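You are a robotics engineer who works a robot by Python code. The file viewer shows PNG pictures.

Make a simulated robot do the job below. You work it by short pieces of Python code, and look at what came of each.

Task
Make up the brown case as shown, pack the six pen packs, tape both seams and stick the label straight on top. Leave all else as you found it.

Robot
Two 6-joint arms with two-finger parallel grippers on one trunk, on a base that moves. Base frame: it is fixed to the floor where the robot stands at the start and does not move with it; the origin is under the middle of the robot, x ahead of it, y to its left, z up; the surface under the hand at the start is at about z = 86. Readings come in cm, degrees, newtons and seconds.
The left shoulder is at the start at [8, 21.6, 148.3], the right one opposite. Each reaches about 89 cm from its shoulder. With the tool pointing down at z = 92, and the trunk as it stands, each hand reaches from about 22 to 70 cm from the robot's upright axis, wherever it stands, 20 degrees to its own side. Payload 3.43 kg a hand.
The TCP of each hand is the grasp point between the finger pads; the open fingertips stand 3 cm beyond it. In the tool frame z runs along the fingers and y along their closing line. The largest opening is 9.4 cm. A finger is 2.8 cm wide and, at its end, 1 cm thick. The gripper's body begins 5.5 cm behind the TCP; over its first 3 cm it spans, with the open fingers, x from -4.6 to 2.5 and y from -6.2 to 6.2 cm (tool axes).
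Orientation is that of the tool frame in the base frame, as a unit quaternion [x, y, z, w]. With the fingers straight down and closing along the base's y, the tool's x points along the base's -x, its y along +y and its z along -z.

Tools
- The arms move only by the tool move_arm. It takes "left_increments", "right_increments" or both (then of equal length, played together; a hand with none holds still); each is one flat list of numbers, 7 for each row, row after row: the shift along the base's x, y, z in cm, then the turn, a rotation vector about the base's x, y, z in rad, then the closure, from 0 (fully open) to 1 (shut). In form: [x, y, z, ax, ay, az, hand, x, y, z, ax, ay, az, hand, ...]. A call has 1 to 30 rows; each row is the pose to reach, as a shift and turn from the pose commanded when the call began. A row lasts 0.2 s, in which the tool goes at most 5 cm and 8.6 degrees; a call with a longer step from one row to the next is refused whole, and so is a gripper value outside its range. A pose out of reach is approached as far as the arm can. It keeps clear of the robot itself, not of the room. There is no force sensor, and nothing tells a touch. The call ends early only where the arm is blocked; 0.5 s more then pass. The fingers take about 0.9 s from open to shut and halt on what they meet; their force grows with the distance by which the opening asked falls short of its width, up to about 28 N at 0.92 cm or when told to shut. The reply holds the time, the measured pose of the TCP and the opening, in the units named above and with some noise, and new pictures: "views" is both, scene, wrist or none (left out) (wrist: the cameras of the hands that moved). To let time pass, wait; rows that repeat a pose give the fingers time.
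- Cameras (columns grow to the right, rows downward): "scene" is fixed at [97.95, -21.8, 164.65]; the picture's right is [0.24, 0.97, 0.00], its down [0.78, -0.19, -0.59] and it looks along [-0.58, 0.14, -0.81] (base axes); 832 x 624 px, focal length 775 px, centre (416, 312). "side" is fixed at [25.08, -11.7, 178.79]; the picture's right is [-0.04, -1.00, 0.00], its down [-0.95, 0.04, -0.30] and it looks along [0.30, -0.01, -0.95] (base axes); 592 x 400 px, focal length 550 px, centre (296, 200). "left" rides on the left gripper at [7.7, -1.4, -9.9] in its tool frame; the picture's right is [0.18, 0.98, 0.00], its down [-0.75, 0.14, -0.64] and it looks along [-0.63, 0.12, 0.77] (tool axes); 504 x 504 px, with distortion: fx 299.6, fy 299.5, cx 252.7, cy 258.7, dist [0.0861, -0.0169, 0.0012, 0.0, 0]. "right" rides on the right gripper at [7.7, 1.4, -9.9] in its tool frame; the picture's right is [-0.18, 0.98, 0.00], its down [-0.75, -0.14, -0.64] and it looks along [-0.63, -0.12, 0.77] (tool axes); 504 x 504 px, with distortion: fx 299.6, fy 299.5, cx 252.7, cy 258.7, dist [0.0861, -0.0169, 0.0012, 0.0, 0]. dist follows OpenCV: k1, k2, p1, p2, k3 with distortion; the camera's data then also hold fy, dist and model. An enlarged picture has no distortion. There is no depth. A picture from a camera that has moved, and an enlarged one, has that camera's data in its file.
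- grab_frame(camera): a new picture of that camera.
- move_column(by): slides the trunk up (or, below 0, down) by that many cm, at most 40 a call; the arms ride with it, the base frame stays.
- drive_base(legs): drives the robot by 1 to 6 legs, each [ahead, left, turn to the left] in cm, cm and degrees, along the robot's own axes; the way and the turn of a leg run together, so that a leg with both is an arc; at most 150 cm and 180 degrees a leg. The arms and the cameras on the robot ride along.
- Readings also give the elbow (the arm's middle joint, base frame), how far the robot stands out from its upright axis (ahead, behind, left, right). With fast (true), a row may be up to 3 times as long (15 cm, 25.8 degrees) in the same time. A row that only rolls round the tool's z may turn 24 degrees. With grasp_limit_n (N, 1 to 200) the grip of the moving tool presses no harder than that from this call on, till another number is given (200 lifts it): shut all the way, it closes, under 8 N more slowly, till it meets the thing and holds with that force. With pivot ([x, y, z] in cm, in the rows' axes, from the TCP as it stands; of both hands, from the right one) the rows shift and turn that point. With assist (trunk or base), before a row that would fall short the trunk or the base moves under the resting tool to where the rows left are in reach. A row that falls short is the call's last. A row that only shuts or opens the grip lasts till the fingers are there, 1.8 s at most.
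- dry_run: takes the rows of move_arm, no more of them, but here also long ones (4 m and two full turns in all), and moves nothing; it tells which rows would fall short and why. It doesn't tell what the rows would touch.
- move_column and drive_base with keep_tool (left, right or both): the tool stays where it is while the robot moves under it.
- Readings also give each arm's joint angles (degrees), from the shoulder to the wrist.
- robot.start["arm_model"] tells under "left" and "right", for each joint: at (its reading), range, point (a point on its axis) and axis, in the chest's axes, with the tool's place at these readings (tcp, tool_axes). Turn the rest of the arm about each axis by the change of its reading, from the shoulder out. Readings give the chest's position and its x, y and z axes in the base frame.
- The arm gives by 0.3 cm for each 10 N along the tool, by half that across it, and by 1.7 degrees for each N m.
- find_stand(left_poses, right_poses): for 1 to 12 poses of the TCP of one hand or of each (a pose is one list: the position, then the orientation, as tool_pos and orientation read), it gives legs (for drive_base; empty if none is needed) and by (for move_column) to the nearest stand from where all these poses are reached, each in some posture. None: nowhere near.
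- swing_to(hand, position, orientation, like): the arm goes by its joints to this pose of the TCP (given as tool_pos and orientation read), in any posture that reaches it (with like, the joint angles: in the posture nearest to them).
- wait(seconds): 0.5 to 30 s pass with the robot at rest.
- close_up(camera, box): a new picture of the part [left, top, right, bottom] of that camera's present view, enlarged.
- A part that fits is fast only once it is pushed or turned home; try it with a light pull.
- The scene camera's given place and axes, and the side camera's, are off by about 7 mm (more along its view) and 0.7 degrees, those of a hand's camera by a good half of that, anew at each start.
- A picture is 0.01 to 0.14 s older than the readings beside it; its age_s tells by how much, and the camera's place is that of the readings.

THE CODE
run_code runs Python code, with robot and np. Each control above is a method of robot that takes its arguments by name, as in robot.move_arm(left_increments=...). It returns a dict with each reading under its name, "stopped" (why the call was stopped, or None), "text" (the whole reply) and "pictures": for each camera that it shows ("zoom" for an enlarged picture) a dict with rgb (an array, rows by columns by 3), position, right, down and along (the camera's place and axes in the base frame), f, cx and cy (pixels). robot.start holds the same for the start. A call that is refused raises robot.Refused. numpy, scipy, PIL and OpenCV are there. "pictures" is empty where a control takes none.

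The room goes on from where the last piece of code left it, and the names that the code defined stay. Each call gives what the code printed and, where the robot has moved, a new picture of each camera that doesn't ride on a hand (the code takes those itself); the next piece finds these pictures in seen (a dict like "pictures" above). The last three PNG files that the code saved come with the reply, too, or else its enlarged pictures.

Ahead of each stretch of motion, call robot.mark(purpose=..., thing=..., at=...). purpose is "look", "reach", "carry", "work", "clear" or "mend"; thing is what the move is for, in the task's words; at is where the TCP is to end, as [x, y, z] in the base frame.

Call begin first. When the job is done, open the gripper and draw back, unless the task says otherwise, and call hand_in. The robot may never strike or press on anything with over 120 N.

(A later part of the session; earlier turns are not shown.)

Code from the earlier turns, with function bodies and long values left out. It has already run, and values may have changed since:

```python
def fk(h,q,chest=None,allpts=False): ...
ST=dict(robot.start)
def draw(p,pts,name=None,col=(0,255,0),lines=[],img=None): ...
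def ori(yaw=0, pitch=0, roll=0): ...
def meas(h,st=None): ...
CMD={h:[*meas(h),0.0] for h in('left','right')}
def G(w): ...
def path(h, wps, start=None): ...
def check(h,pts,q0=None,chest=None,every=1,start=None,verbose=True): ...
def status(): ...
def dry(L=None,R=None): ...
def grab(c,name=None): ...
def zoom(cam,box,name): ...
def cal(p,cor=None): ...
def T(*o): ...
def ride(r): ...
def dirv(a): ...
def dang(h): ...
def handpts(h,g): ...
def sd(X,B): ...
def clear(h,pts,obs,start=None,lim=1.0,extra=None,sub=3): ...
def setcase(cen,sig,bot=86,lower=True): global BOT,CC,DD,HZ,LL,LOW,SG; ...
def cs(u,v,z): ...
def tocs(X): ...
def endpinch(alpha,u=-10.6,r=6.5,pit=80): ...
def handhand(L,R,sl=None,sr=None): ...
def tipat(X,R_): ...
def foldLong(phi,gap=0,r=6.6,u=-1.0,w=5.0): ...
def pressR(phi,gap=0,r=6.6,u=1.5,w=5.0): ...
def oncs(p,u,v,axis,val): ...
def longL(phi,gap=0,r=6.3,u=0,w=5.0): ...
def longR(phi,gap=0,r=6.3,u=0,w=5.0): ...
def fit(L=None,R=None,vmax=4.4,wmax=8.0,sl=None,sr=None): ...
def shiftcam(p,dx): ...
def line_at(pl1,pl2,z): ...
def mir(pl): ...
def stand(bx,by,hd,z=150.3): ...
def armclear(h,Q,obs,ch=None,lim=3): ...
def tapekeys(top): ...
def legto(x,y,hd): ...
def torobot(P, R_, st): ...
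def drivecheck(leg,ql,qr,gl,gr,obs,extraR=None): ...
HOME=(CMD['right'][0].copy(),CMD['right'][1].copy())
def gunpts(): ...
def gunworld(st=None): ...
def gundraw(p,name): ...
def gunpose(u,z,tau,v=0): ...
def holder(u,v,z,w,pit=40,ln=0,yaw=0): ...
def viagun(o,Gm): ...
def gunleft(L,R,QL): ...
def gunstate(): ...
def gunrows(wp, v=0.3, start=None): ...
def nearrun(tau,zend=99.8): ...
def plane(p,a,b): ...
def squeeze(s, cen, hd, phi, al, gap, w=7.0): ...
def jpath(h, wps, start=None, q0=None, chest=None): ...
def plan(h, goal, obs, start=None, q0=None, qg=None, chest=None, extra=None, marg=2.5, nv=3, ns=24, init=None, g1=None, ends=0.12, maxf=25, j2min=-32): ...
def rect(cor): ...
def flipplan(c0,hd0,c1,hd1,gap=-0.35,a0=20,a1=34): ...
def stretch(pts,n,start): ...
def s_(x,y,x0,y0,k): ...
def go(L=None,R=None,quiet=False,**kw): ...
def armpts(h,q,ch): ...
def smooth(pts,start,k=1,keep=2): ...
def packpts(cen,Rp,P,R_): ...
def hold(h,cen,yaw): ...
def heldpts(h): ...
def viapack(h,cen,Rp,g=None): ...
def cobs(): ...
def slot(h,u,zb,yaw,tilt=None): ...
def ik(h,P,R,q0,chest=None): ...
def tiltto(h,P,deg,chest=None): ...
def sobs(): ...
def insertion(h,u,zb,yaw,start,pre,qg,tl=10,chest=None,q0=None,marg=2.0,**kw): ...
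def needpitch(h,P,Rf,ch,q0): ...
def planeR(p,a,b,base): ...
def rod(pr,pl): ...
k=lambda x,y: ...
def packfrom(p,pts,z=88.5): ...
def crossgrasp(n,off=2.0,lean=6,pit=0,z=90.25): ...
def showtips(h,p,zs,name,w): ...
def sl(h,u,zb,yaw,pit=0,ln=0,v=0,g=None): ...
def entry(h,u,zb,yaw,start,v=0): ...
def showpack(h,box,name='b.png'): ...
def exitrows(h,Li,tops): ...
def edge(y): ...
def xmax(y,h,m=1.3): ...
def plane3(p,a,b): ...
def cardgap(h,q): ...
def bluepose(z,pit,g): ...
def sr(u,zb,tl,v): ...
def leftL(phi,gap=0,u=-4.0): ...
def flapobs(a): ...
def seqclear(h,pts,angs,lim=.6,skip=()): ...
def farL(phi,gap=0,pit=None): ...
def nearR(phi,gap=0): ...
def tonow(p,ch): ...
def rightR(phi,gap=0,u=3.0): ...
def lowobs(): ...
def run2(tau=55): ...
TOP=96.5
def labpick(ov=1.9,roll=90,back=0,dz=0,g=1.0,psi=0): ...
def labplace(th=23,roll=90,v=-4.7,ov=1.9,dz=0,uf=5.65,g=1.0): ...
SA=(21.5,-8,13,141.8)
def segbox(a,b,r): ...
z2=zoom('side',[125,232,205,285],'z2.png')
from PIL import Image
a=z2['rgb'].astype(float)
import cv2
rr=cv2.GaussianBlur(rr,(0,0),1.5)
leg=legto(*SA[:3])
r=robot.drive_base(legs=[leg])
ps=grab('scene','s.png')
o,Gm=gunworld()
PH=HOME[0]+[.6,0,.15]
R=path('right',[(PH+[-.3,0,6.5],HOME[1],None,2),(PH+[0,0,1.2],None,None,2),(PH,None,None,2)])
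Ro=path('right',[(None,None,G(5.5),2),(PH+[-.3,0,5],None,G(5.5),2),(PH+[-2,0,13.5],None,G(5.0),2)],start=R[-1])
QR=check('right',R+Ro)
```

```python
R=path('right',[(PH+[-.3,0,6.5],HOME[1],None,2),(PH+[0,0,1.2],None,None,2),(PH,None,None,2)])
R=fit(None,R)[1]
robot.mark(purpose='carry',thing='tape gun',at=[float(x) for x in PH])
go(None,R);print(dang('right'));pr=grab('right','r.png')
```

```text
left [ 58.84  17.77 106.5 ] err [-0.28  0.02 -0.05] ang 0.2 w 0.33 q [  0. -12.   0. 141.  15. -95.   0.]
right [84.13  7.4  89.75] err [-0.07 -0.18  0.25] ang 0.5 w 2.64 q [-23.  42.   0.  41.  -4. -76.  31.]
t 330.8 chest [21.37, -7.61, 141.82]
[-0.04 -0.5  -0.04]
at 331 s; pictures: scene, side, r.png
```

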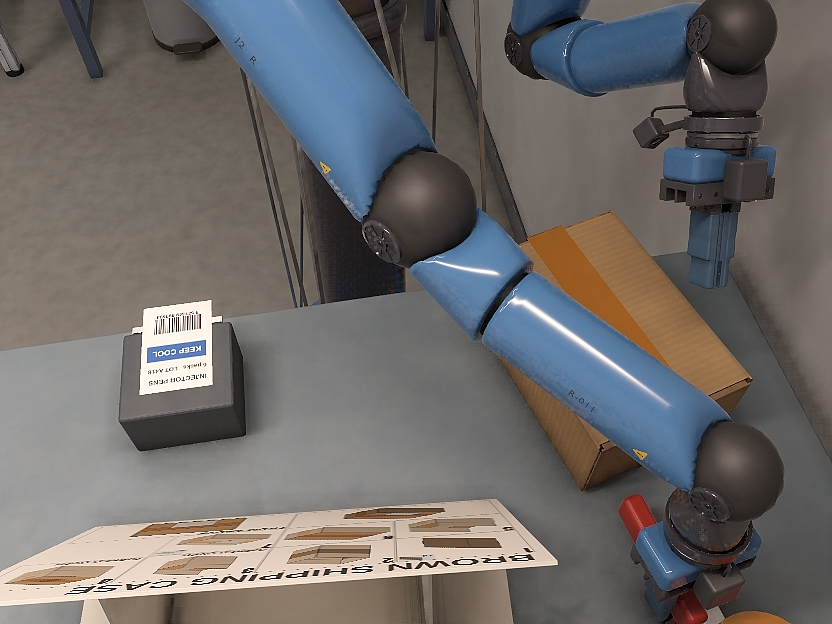

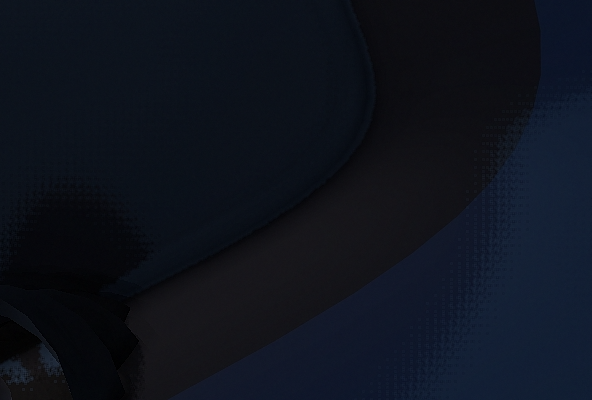

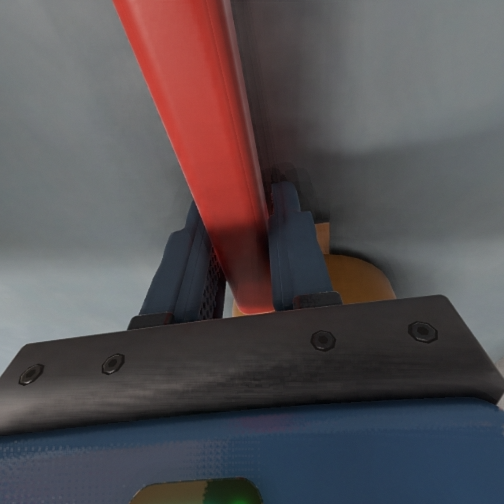

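```python
Ro=path('right',[(None,None,G(5.5),3),(PH+[-.3,0,5],None,G(5.5),2),(PH+[-2,0,14],None,G(4.0),3)])
robot.mark(purpose='clear',thing='tape gun',at=[float(x) for x in Ro[-1][0]])
go(None,Ro);pr=grab('right','r.png')
for SB in [(-7,-10,0,141.8),(-8,-10,6,141.8),(-9,-12,10,141.8)]:
    chB=stand(*SB);leg=legto(*SB[:3]);print(SB,leg)
    drivecheck(leg,np.array(ST['left_joint angles'],float),np.array(ST['right_joint angles'],float),CMD['left'][2],G(4),lowobs())
    q,e=ik('right',*labpick(back=4)[:2],np.array([10,-25,0,95,-10,20,100.]),chB)
    q2,e2=ik('right',*labplace()[:2],np.array([-45,14,0,86,133,48,-39.]),chB)
    q3,e3=ik('left',*holder(4.5,-4.7,TOP,.3,20,25)[:2],np.array([10,20,0,80,20,-80,0.]),chB)
    print(q.round(),round(e,2),q2.round(),round(e2,2),q3.round(),round(e3,2))
```

```text
left [ 58.83  17.76 106.5 ] err [-0.29  0.01 -0.05] ang 0.2 w 0.33 q [  0. -12.   0. 141.  15. -95.   0.]
right [ 82.07   7.44 103.46] err [-0.13 -0.14 -0.04] ang 0.2 w 3.97 q [ -24.   39.    0.   72.   -4. -104.   30.]
t 334.1 chest [21.36, -7.62, 141.82]
(-7, -10, 0, 141.8) [-28.169245214493532, 1.0150987936644966, -13.1]
   left clear
   right clear
   ends -7.0 -10.0 -0.0 [ 35.35   6.34 106.64] [ 55.67  -9.03 103.46]
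[  8. -27.   0.  96. -11.  21. 100.] 0.0 [-45.  16.   0.  82. 134.  46. -40.] 0.0 [  2.  31.   0.  74.  22. -82.   5.] 0.0
(-8, -10, 6, 141.8) [-29.021103243955665, 2.650159954596758, -7.1]
   left clear
   right clear
   ends -8.0 -10.0 6.0 [ 32.41  10.68 106.64] [ 54.23  -2.49 103.46]
[ 18. -28.   0.  97. -22.  22. 110.] 0.0 [-39.  14.   0.  86. 135.  47. -40.] 0.0 [ -5.  37.   0.  63.  22. -78.   4.] 0.0
(-9, -12, 10, 141.8) [-30.276329922696316, 1.8999793094573139, -3.0999999999999996]
   left clear
   right clear
   ends -9.0 -12.0 10.0 [ 29.87  11.45 106.64] [ 52.55  -0.17 103.46]
[ 18. -29.   0.  98.  -9.  22.  99.] 0.0 [-36.  15.   0.  85. 133.  48. -39.] 0.0 [ -7.  43.   0.  53.  23. -74.   1.] 0.0
at 334 s; pictures: scene, side, r.png
```

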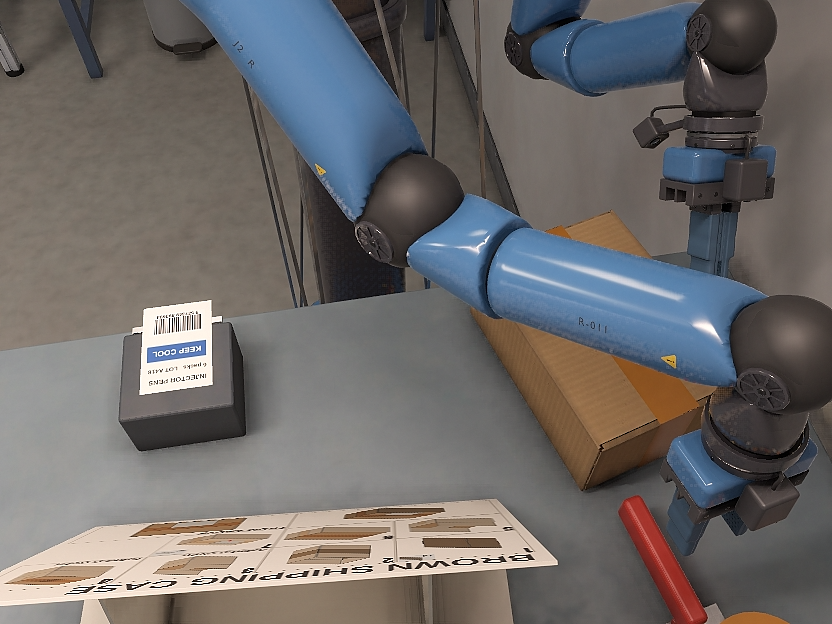

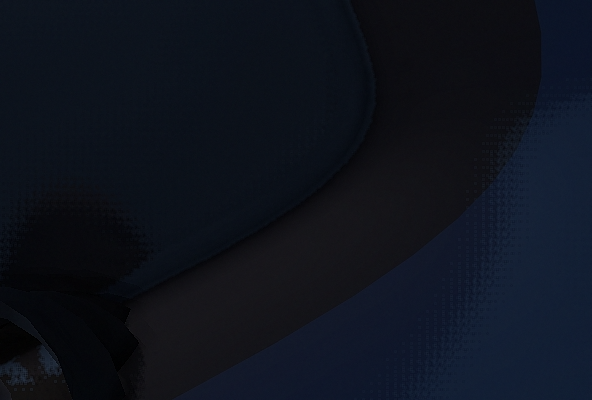

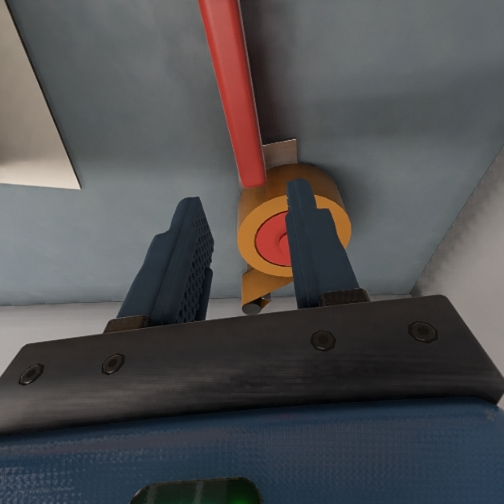

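```python
SB=(-7,-11,0,141.8);leg=legto(*SB[:3])
drivecheck(leg,np.array(ST['left_joint angles'],float),np.array(ST['right_joint angles'],float),CMD['left'][2],G(4),lowobs())
robot.mark(purpose='reach',thing='label',at=[55.7,-10.0,103.5])
r=robot.drive_base(legs=[leg]);ride(r);status();print(ST['robot x, y, heading'])
zl=zoom('side',[385,165,485,270],'label.png');zl2=zoom('scene',[110,285,260,410],'label2.png')
```

```text
left clear
   right clear
   ends -7.0 -11.0 -0.0 [ 35.35   5.34 106.64] [ 55.67 -10.03 103.46]
left [ 35.23   5.59 106.59] err [0. 0. 0.] ang 0.0 w 0.33 q [  0. -12.   0. 141.  15. -95.   0.]
right [ 55.75  -9.68 103.53] err [0. 0. 0.] ang 0.0 w 3.97 q [ -24.   39.    0.   72.   -4. -104.   30.]
t 336.6 chest [-6.97, -10.87, 141.91]
[-7.17, -10.88, 0.2]
at 337 s; pictures: scene, side, label.png, label2.png
```

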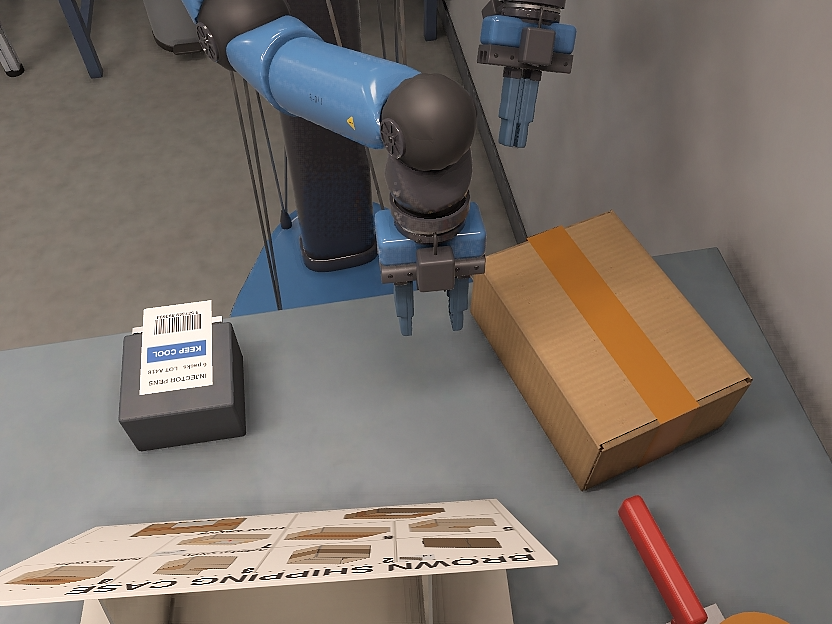

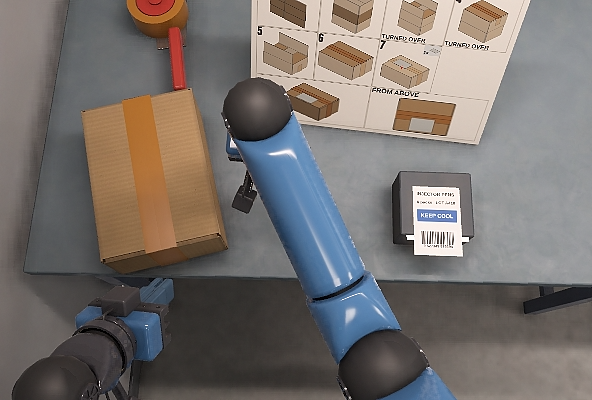

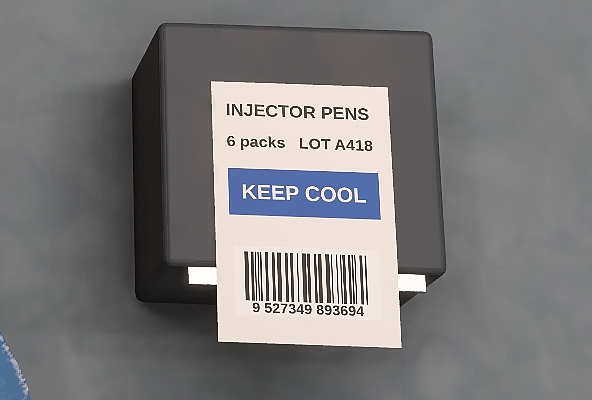

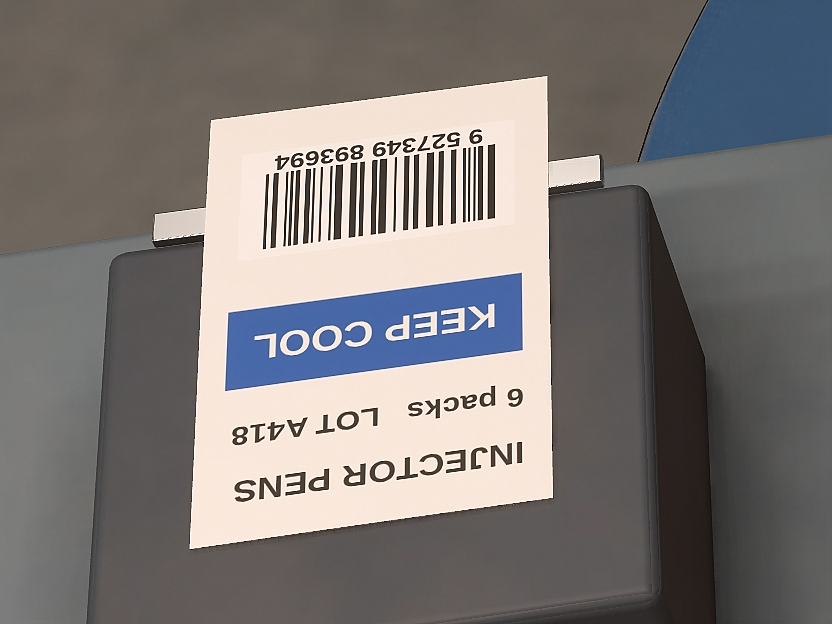

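```python
lc={'FL':((211,82),(553,497)),'FR':((388,87),(190,548)),'NR':((401,348),(211,120)),'NL':((218,341),(547,76)),'barNL':((189,281),(600,155)),'barNR':((425,289),(154,213))}
LP={}
for k,(a,b) in lc.items():
    try: LP[k]=T((zl,*a),(zl2,*b))
    except Exception as e: print(e);break
    print(k,LP[k])
zc1=zoom('side',[60,75,250,285],'zc1.png');zc2=zoom('scene',[450,195,770,500],'zc2.png')
```

```text
FL (array([ 53.48, -32.79,  93.32]), [0.0, 0.0])
FR (array([ 52.9 , -40.36,  93.36]), [0.03, 0.03])
NR (array([ 41.54, -39.46,  93.17]), [0.01, 0.01])
NL (array([ 42.16, -31.89,  93.21]), [0.02, 0.02])
barNL (array([ 44.75, -30.93,  93.29]), [0.01, 0.01])
barNR (array([ 43.97, -40.76,  93.31]), [0.01, 0.01])
at 337 s; pictures: zc1.png, zc2.png
```

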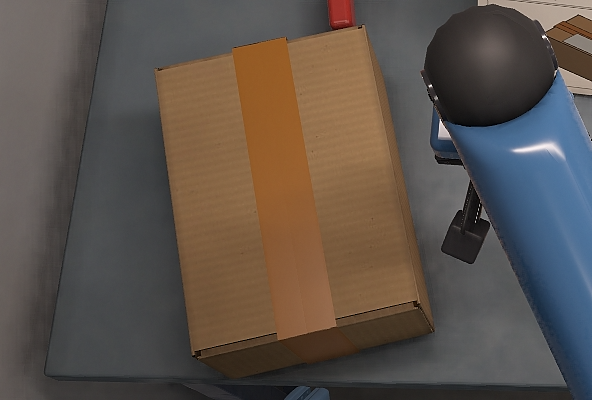

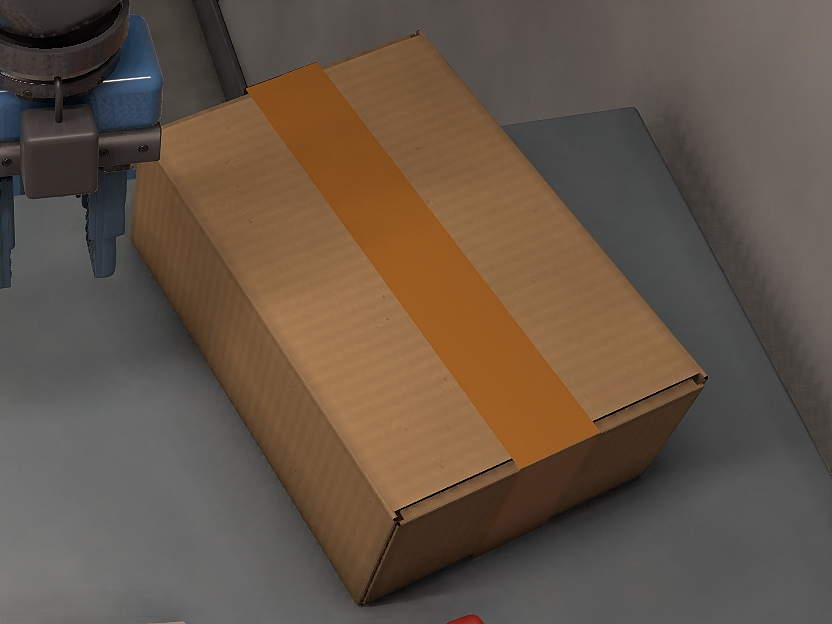

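```python
LAB=np.array([41.85,-35.68,93.22]);LYAW=-4.5
for nm,a,b in(('FL',(156,69),(707,377)),('FR',(365,25),(394,514)),('NL',(192,355),(420,32))):
    p,e=T((zc1,*a),(zc2,*b));print(nm,tocs(p),e)
for nm,a,b in(('tFL',(233,49),(601,432)),('tFR',(286,39),(521,469)),('tNL',(279,340),(317,63)),('tNR',(336,326),(248,90))):
    p,e=T((zc1,*a),(zc2,*b));print(nm,tocs(p),e)
pre=labpick(ov=1.8,back=3.8,g=G(2.6))
qp,e=ik('right',*pre[:2],np.array([8,-27,0,96,-8,21,100.]));print(qp.round(),e)
obs=lowobs()
R=plan('right',pre,obs,qg=qp,marg=3.0,maxf=12)
QR=check('right',R);dry(R=R)
for p,q in zip(R[::2],QR[::2]):print(p[0].round(1),q.round())
```

```text
FL [13.06  9.3  96.33] [0.03, 0.03]
FR [13.07 -9.13 96.6 ] [0.05, 0.05]
NL [-12.81   9.23  96.18] [0.08, 0.08]
tFL [13.45  2.52 96.41] [0.04, 0.04]
tFR [13.46 -2.11 96.25] [0.04, 0.04]
tNL [-13.15   2.35  96.27] [0.01, 0.01]
tNR [-13.03  -2.27  96.22] [0.0, 0.0]
[  5. -27.   0.  96.  -1.  21.  91.] 1.0818747333836252e-14
plan right rows 16 short of margin {}
right n 16 step 3.2 7.2 bad [] 
  min [-23. -32.   0.  78.  -3. -98.  33.] max [  5.  33.   0. 111.  -0.  21.  91.] end [  5. -27.   0.  96.  -1.  21.  91.]
every row is in reach
[ 55.3 -10.8 101.3] [-23.  33.   0.  78.  -3. -98.  33.]
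[ 53.5 -13.2  98. ] [-21.  21.   0.  89.  -2. -86.  40.]
[ 50.8 -15.9  95.9] [-18.   9.   0.  99.  -1. -72.  46.]
[ 47.5 -19.1  94.3] [-16.  -3.   0. 105.  -0. -55.  53.]
[ 43.1 -22.7  93.4] [-13. -15.   0. 109.  -0. -36.  60.]
[ 38.1 -26.4  93.6] [ -9. -26.   0. 111.  -0. -17.  68.]
[ 35.1 -29.8  94.1] [ -4. -32.   0. 109.  -0.   0.  76.]
[ 35.8 -33.3  93.6] [  2. -30.   0. 101.  -1.  14.  86.]
at 337 s; pictures: scene, side
```

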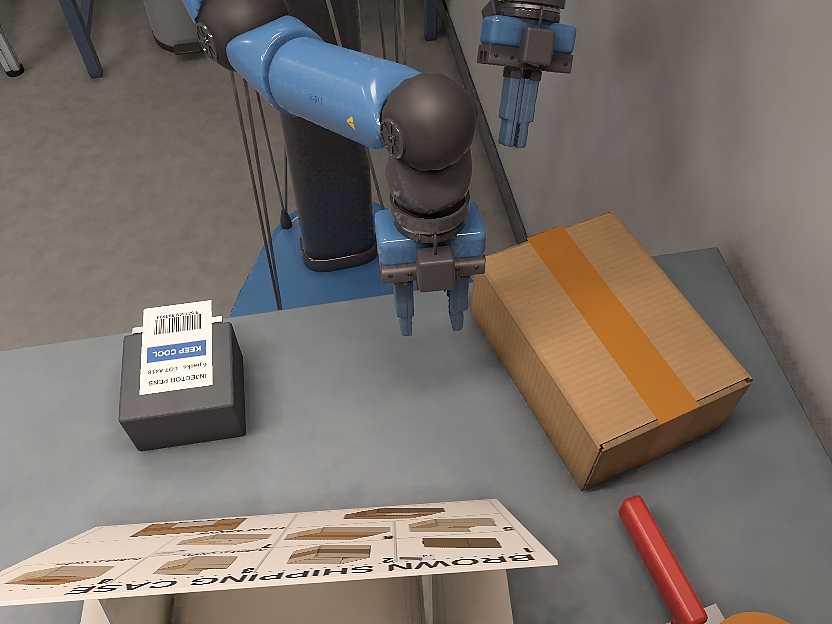

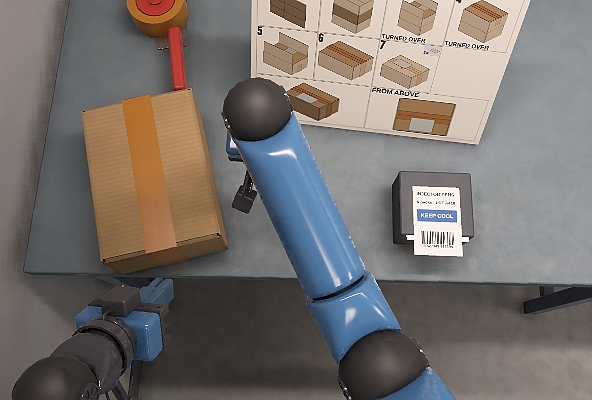

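```python
setcase(cs(.15,.08,0)[:2],10.55,lower=False)
qpl,e=ik('right',*labplace()[:2],np.array([-45,16,0,82,134,46,-40.]));print(qpl.round(),e)
def pin(u,v,z,pit=8,ln=0,yaw=-90,w=0.0):return holder(u,v,z,w,pit,ln,yaw)
for yaw in(-90,):
  for pit,ln in((0,0),(8,0),(15,0),(8,10)):
    for u in(4.5,-4.5):
        P_=pin(u,-4.7,TOP,pit,ln,yaw);q,e=ik('left',*P_[:2],np.array([0,30,0,70,0,-90,-90.]));p=fk('left',q,None,True)[2]
        print(pit,ln,u,q.round(),round(e,2),p[3].round(),p[5].round())
        if u>0:handhand([P_],[labplace()])
hov=pin(4.5,3.5,TOP+6,8,0)
qh,e=ik('left',*hov[:2],np.array([0,30,0,70,0,-90,-90.]));print(qh.round(),e)
L=plan('left',hov,obs,qg=qh,marg=3.0,maxf=10)
QL=check('left',L)
n=max(len(L),len(R));L2=stretch(L,n,CMD['left']) if len(L)<n else L;R2=R+[R[-1]]*(n-len(R))
handhand(L2,R2);dry(L2,R2)
```

```text
[-45.  18.   0.  81. 133.  46. -38.] 3.8532865927413017e-14
0 0 4.5 [ -5.  48.   0.  47.   0. -95. -75.] 0.0 [ 30.   8. 121.] [ 62.   6. 120.]
   hand-hand [4.5]
0 0 -4.5 [  -7.   31.    0.   79.    0. -110.  -73.] 0.0 [ 23.   8. 113.] [ 53.   4. 120.]
8 0 4.5 [ -5.  41.   0.  60.  -2. -94. -75.] 0.0 [ 28.   8. 117.] [ 59.   6. 120.]
   hand-hand [3.5]
8 0 -4.5 [  -8.   26.    0.   86.   -3. -105.  -72.] 0.0 [ 20.   8. 111.] [ 51.   4. 120.]
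15 0 4.5 [ -6.  37.   0.  67.  -4. -90. -74.] 0.0 [ 26.   8. 115.] [ 57.   5. 119.]
   hand-hand [2.8]
15 0 -4.5 [  -9.   23.    0.   91.   -5. -100.  -72.] 0.0 [ 18.   8. 110.] [ 48.   3. 119.]
8 10 4.5 [ -3.  40.   0.  62.   8. -92. -77.] 0.0 [ 27.  10. 117.] [ 59.   8. 120.]
   hand-hand [3.5]
8 10 -4.5 [  -5.   25.    0.   88.    8. -103.  -73.] 0.0 [ 19.   9. 111.] [ 50.   7. 120.]
[   3.   40.    0.   73.   -1. -105.  -83.] 6.399944443703593e-14
plan left rows 11 short of margin {}
left n 11 step 2.9 7.3 bad [] 
  min [   1.   -7.    0.   73.   -1. -106.  -83.] max [  3.  40.   0. 135.  15. -97.  -8.] end [   3.   40.    0.   73.   -1. -105.  -83.]
   hand-hand [11.9 11.7 12.1 13.6 15.8 18.5 21.3 24.3 27.6 31.3 34.8 37.9 40.7 42.8 44.7 46.7]
every row is in reach
at 337 s; pictures: scene, side
```

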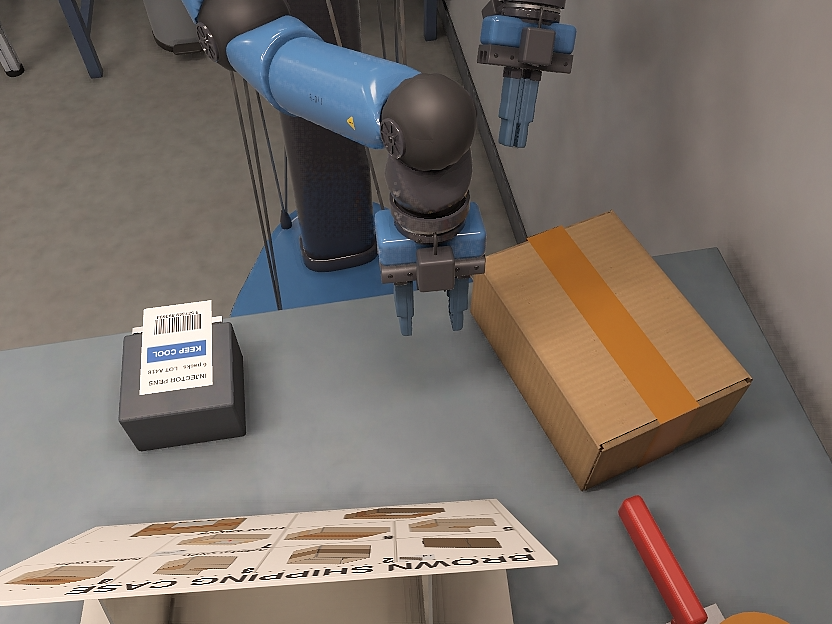

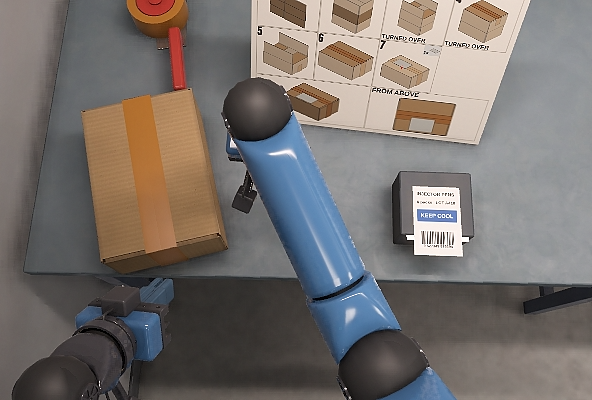

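```python
robot.mark(purpose='reach',thing='label',at=[float(x) for x in R[-1][0]])
go(None,R)
pr=grab('right','r.png');draw(cal(pr),[],'r.png',lines=[(LP[a][0],LP[b][0]) for a,b in(('FL','FR'),('FR','NR'),('NR','NL'),('NL','FL'))])
zl=zoom('side',[385,190,505,320],'label.png');zl2=zoom('scene',[100,230,280,410],'label2.png')
```

```text
left [ 35.37   5.61 106.49] err [ 0.14  0.02 -0.1 ] ang 0.0 w 0.33 q [ -0. -12.   0. 141.  15. -95.   0.]
right [ 37.01 -35.37  93.33] err [ 0.14 -0.08  0.11] ang 0.3 w 2.68 q [  5. -27.   0.  96.  -2.  21.  91.]
t 340.3 chest [-6.95, -10.82, 141.91]
at 340 s; pictures: scene, side, r.png, label.png, label2.png
```

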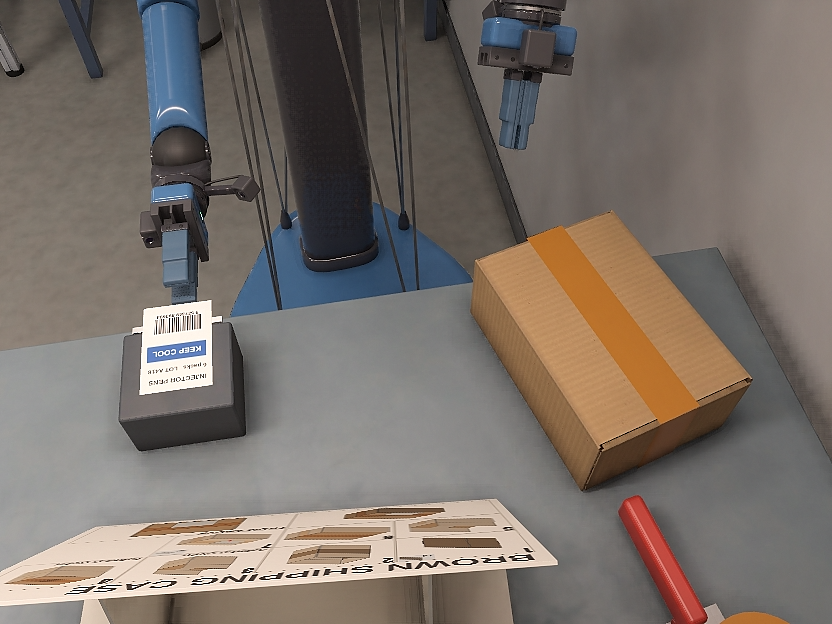

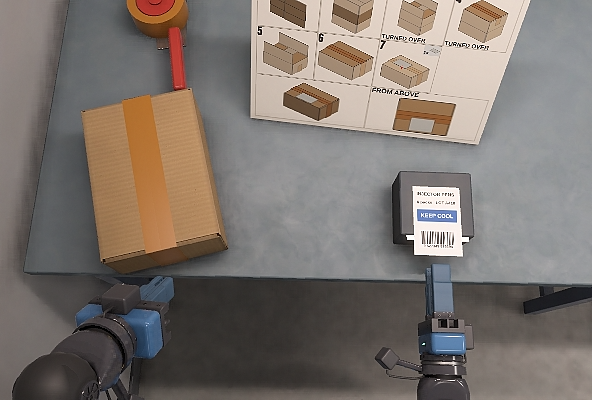

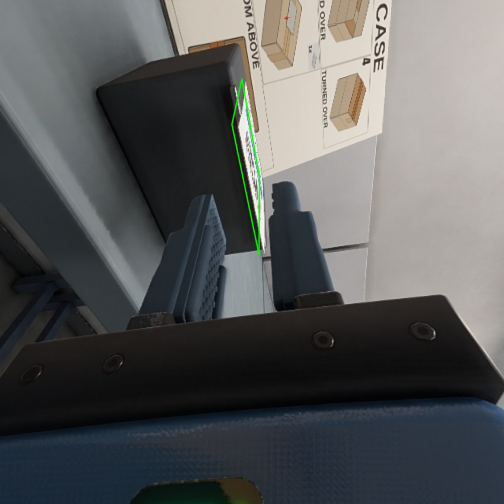

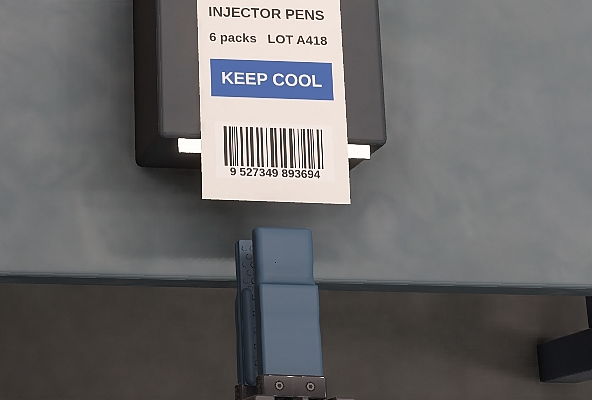

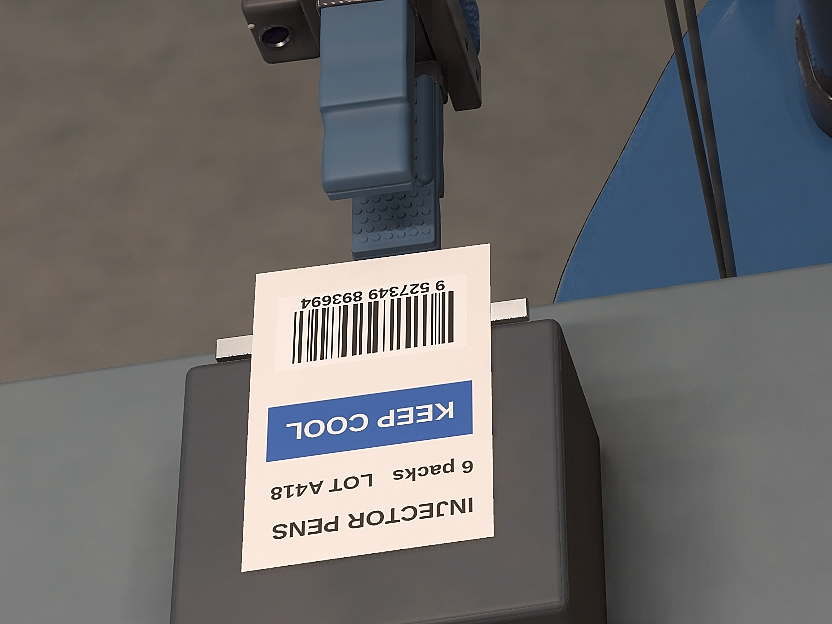

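```python
zr=zoom('right',[160,70,350,270],'zr.png')
P_,R_=meas('right')
ln=[(LP[a][0],LP[b][0]) for a,b in(('NR','NL'),)]
w=ST['right_grip_width']/2
for s in(-1,1):ln.append((P_+R_@[-1.4,s*w,3],P_+R_@[1.4,s*w,3]));ln.append((P_+R_@[1.4,s*w,3],P_+R_@[1.4,s*w,0]))
draw(cal(zr),[],'zrd.png',lines=ln)
```

```text
at 340 s; pictures: zr.png, zrd.png
```

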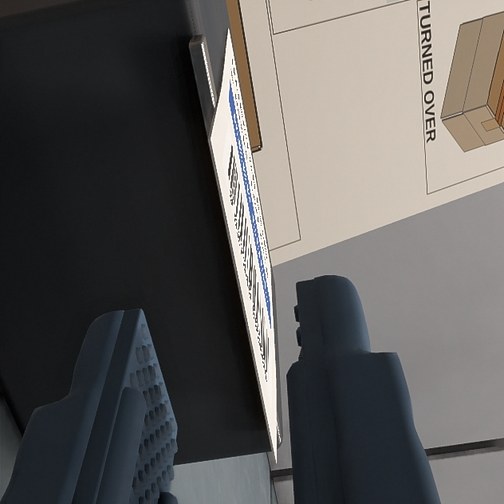

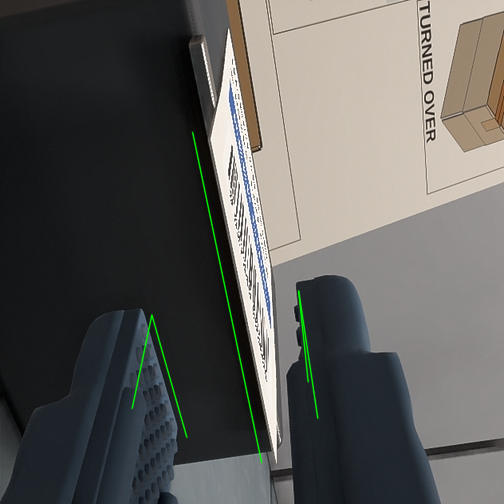

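```python
pk=labpick(ov=1.7,dz=.2,g=G(2.0))
R=path('right',[(pk[0]-dirv(LYAW)*1.2,pk[1],G(2.3),1),(pk[0],pk[1],G(1.8),2),(None,None,1.0,2),(None,None,1.0,1)])
robot.mark(purpose='reach',thing='label',at=[float(x) for x in pk[0]])
go(None,R)
zr=zoom('right',[160,40,380,280],'zr.png')
zl=zoom('side',[385,170,505,300],'label.png');zl2=zoom('scene',[100,250,280,410],'label2.png')
```

```text
left [ 35.28   5.68 106.66] err [0.05 0.09 0.07] ang 0.0 w 0.33 q [  0. -12.   0. 141.  15. -95.   0.]
right [ 40.64 -35.5   93.49] err [0.09 0.08 0.07] ang 0.6 w 0.06 q [  5. -22.   0.  93.  -1.  19.  91.]
t 342.3 chest [-6.87, -10.85, 141.84]
at 342 s; pictures: scene, side, zr.png, label.png, label2.png
```

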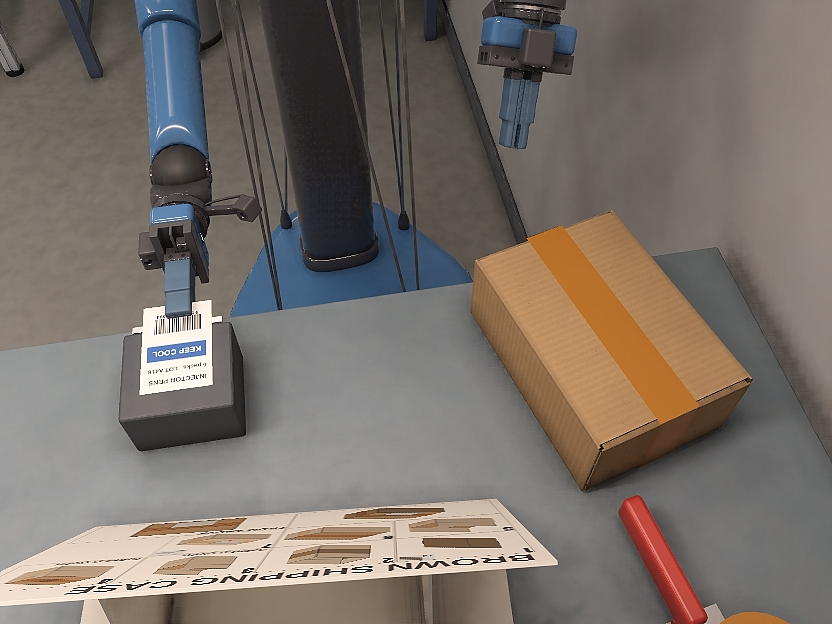

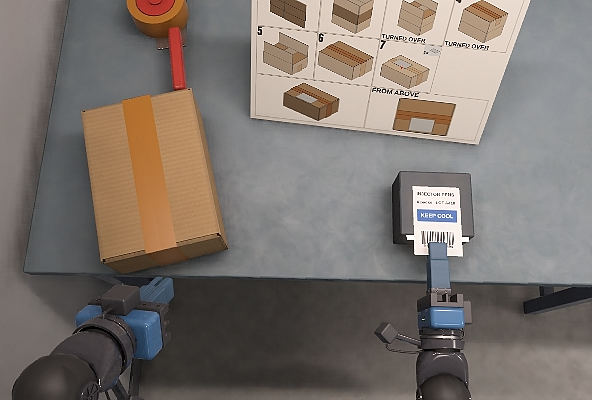

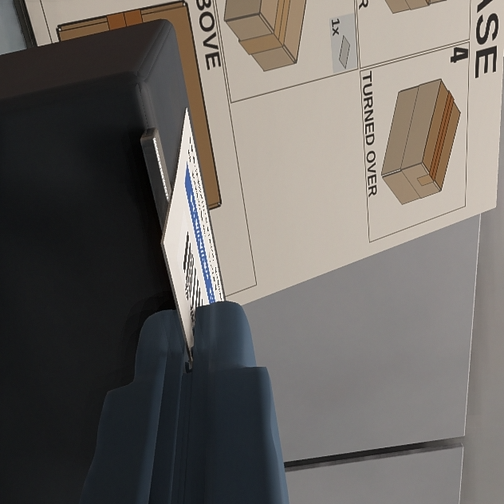

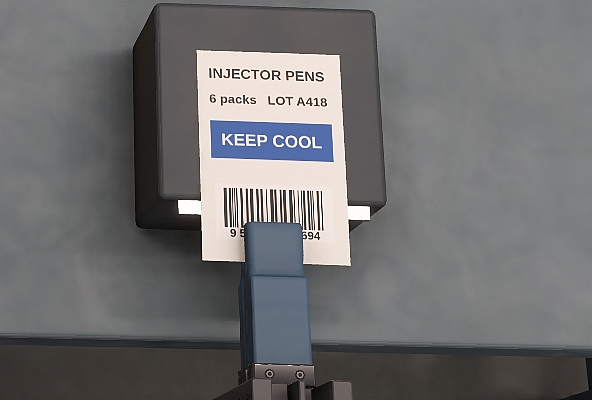

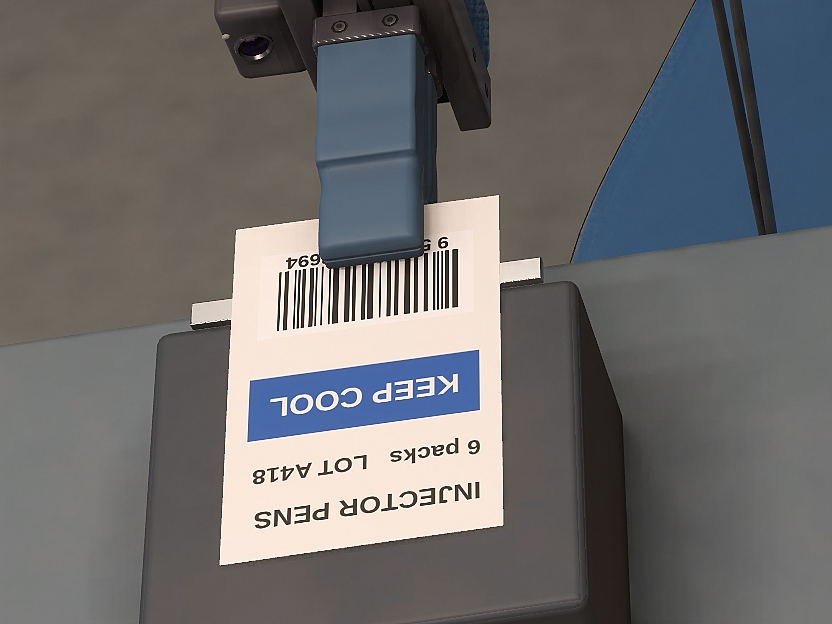

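```python
P0=CMD['right'][0].copy()
R=path('right',[(P0-dirv(LYAW)*1.2+[0,0,.8],None,None,2),(P0-dirv(LYAW)*2.5+[0,0,4.5],None,None,3)])
check('right',R)
robot.mark(purpose='carry',thing='label',at=[float(x) for x in R[-1][0]])
go(None,R)
zr=zoom('right',[120,20,380,280],'zr.png')
zl=zoom('side',[385,170,525,320],'label.png');zl2=zoom('scene',[80,220,280,420],'label2.png')
```

```text
right n 5 step 1.6 0.0 bad [] 
  min [  5. -28.   0.  95.  -1.  12.  91.] max [  5. -23.   0. 106.  -1.  18.  91.] end [  5. -28.   0. 106.  -1.  12.  91.]
left [ 35.31   5.67 106.65] err [0.08 0.08 0.06] ang 0.0 w 0.33 q [  0. -12.   0. 141.  15. -95.   0.]
right [ 38.14 -35.27  97.8 ] err [ 0.08  0.11 -0.12] ang 0.4 w 0.06 q [  5. -28.   0. 106.  -3.  12.  92.]
t 343.9 chest [-6.82, -10.87, 141.83]
at 344 s; pictures: scene, side, zr.png, label.png, label2.png
```

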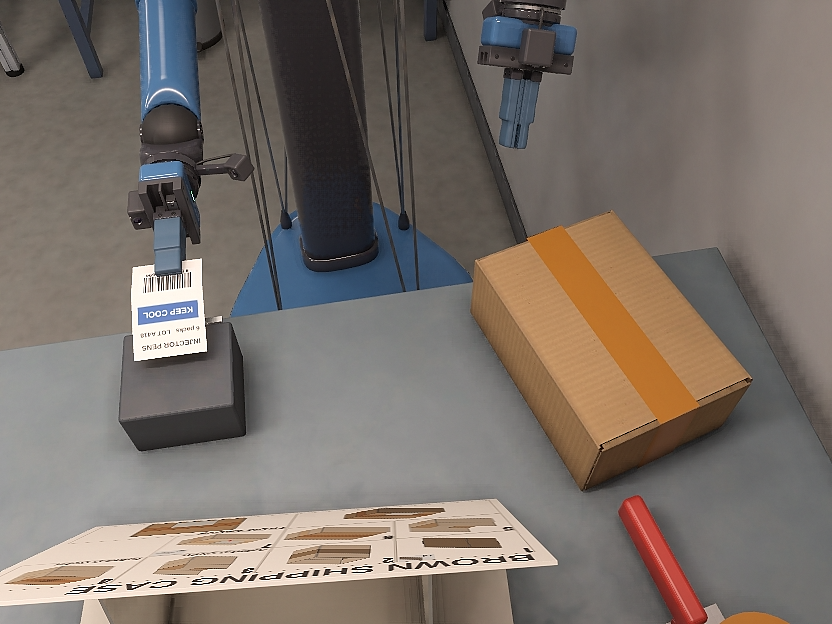

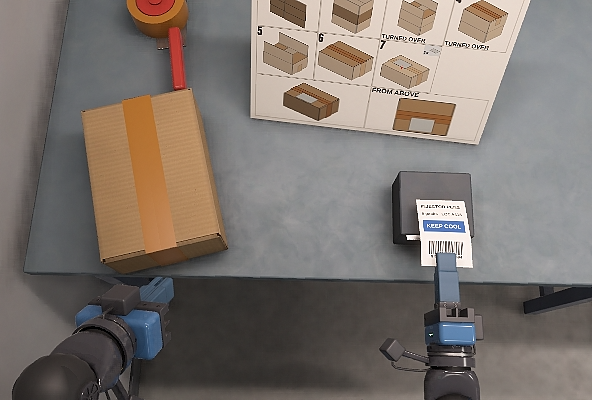

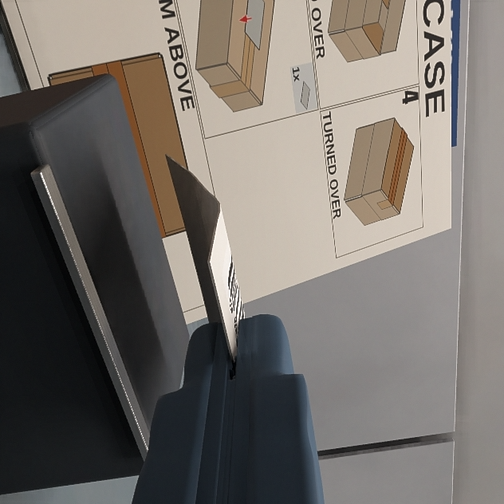

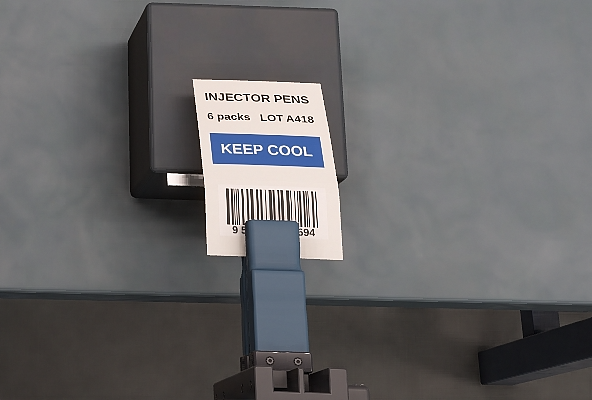

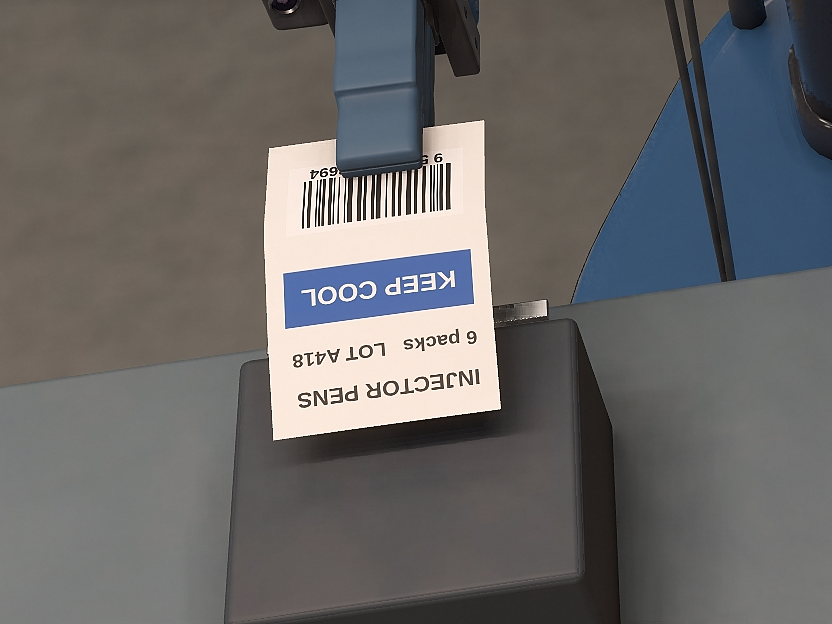

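```python
P_,R_=meas('right')
lc={'FL':((192,79),(500,409)),'FR':((321,83),(273,440)),'NR':((343,260),(269,148)),'NL':((207,255),(484,121)),
    'bFL':((210,133),(473,304)),'bFR':((320,137),(286,328)),'bNL':((212,164),(470,249)),'bNR':((324,167),(283,273))}
LH={}
for k,(a,b) in lc.items():
    p,e=T((zl,*a),(zl2,*b));LH[k]=R_.T@(p-P_);print(k,p,e,'tool',LH[k])
zz=zoom('scene',[120,250,215,370],'zz.png');zr=zoom('right',[190,80,280,200],'zr.png')
```

```text
FL [ 50.56 -32.62  95.41] [0.04, 0.04] tool [ 3.57 -2.45 12.18]
FR [ 49.97 -40.21  95.43] [0.02, 0.02] tool [-4.05 -2.45 12.15]
NR [ 38.95 -39.33  97.54] [0.0, 0.0] tool [-3.99 -0.28  1.11]
NL [ 39.56 -31.77  97.56] [0.03, 0.03] tool [ 3.6  -0.24  1.16]
bFL [ 46.86 -32.98  96.63] [0.02, 0.02] tool [ 2.93 -1.21  8.52]
bFR [ 46.34 -39.3   96.64] [0.02, 0.02] tool [-3.41 -1.21  8.47]
bNL [ 44.88 -32.78  97.15] [0.04, 0.04] tool [ 2.99 -0.68  6.53]
bNR [ 44.41 -39.13  97.21] [0.02, 0.02] tool [-3.39 -0.64  6.53]
at 344 s; pictures: zz.png, zr.png
```

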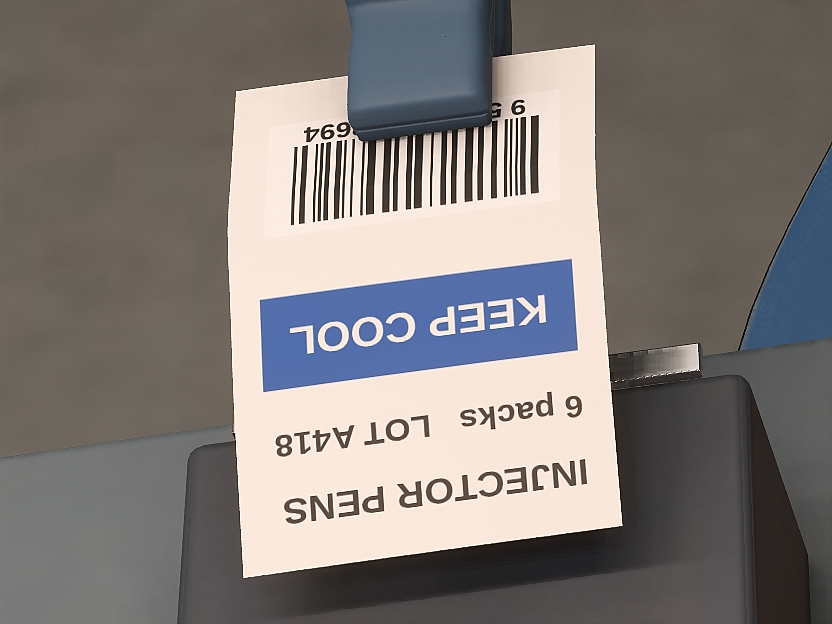

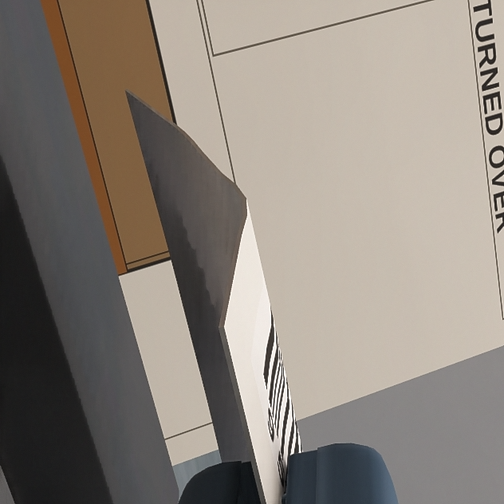

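```python
SEG=3.8
def labang(th,F):
    # panel slopes (deg below level) with support F at the far edge
    a=np.array([th,th+14,th+18.])
    for _ in range(20):
        c2,c3=np.cos(np.radians(a[1:]));h2=3.8*(c3-2*F*c3);h1=3.65*(c2+2*c2+c3-2*F*(c2+c3));a=np.array([th,th+h1,th+h1+h2])
    return a
def labpose(th,F=0,uf=5.7,v=-4.6,dz=0,g=1.0,dyaw=0):
    a=np.radians(labang(th,F));R_=ori(SG+dyaw,90-th,90);d=dirv(SG+dyaw)
    k=cs(uf,v,TOP+dz)-d*SEG*np.cos(a[1:]).sum()+np.array([0,0,SEG*np.sin(a[1:]).sum()])
    return k-R_@[-.2,0,1.15+SEG],R_,g
for F in(0,.5,1,1.5,1.8,1.9,2):
    a=labang(25,F);print(F,a.round(1),tocs(labpose(25,F)[0]).round(2))
labx={'lab':np.array([[x,y,z] for x in(-4,3.6) for y,z in((0,1.1),(0,4.9),(-1,8.6),(-2.3,12.2))])}
hv=labpose(25,0,dz=1.3)
qv,e=ik('right',*hv[:2],np.array([-45,18,0,85,-47,-46,142.]));print(qv.round(),e)
hov=pin(4.0,4.0,TOP+5.5,2,10)
qh,e=ik('left',*hov[:2],np.array([0,30,0,70,0,-90,-90.]));print(qh.round(),e)
obs=lowobs();obs.pop('label')
L=plan('left',hov,obs,qg=qh,marg=3.0,maxf=10);QL=check('left',L)
R=plan('right',hv,obs,qg=qv,extra=labx,marg=2.5,maxf=12);QR=check('right',R)
for p,q in zip(R,QR):print(p[0].round(1),'tool z',p[1][:,2].round(2),'roll',round(np.degrees(np.arcsin(p[1][2,0]))),q.round())
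handhand(L,R)
```

```text
0 [25.  36.6 39.5] [ -4.77  -4.4  103.28]
0.5 [25.  31.2 31.2] [ -5.28  -4.4  102.53]
1 [25.  24.9 21.4] [ -5.77  -4.4  101.58]
1.5 [25.  17.8 10.3] [ -6.14  -4.4  100.44]
1.8 [25.  13.4  3.5] [-6.28 -4.4  99.71]
1.9 [25.  11.9  1.3] [-6.3  -4.4  99.46]
2 [25.  10.5 -0.9] [-6.32 -4.4  99.22]
[-45.  20.   0.  84. -41. -52. 134.] 1.002648605764459e-12
[   6.   42.    0.   68.   10. -108.  -83.] 3.5401472366276284e-14
plan left rows 11 short of margin {}
left n 11 step 2.9 7.0 bad [] 
  min [   1.   -7.    0.   68.   10. -108.  -83.] max [  6.  42.   0. 136.  18. -97.  -8.] end [   6.   42.    0.   68.   10. -108.  -83.]
plan right rows 11 short of margin {}
right n 11 step 4.1 5.4 bad [] 
  min [-45. -25.   0.  84. -41. -52.  96.] max [  0.  20.   0. 109.  -6.   5. 134.] end [-45.  20.   0.  84. -41. -52. 134.]
[ 40.6 -32.3  98.8] tool z [ 1.    0.01 -0.04] roll 0 [  0. -25.   0. 108.  -6.   5.  96.]
[ 42.9 -29.   99.8] tool z [ 0.99  0.08 -0.08] roll 0 [ -5. -22.   0. 109. -11.  -1. 101.]
[ 44.9 -25.5 100.6] tool z [ 0.98  0.14 -0.12] roll 0 [-10. -18.   0. 109. -15.  -8. 106.]
[ 46.6 -21.9 101.4] tool z [ 0.97  0.18 -0.16] roll 0 [-15. -15.   0. 109. -19. -15. 110.]
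[ 48.3 -18.2 102.4] tool z [ 0.96  0.2  -0.19] roll 1 [-20. -10.   0. 108. -23. -21. 114.]
[ 49.8 -14.6 103.7] tool z [ 0.95  0.21 -0.21] roll 1 [-25.  -6.   0. 107. -27. -27. 118.]
[ 51.1 -11.  105.1] tool z [ 0.95  0.22 -0.23] roll 1 [-29.  -1.   0. 105. -31. -32. 121.]
[ 52.2  -7.3 106.3] tool z [ 0.94  0.22 -0.25] roll 1 [-33.   4.   0. 102. -34. -37. 125.]
[ 53.   -3.3 106.5] tool z [ 0.93  0.21 -0.29] roll 1 [-37.  10.   0.  98. -37. -42. 128.]
[ 53.4   0.7 105.7] tool z [ 0.92  0.19 -0.35] roll 1 [-41.  15.   0.  91. -39. -47. 131.]
[ 53.1   4.7 104.6] tool z [ 0.89  0.17 -0.42] roll 0 [-45.  20.   0.  84. -41. -52. 134.]
   hand-hand [26.9 24.7 22.1 19.5 17.  14.7 12.8 11.1  9.8  8.3  6.1]
at 344 s; pictures: none, as the robot has not moved
```

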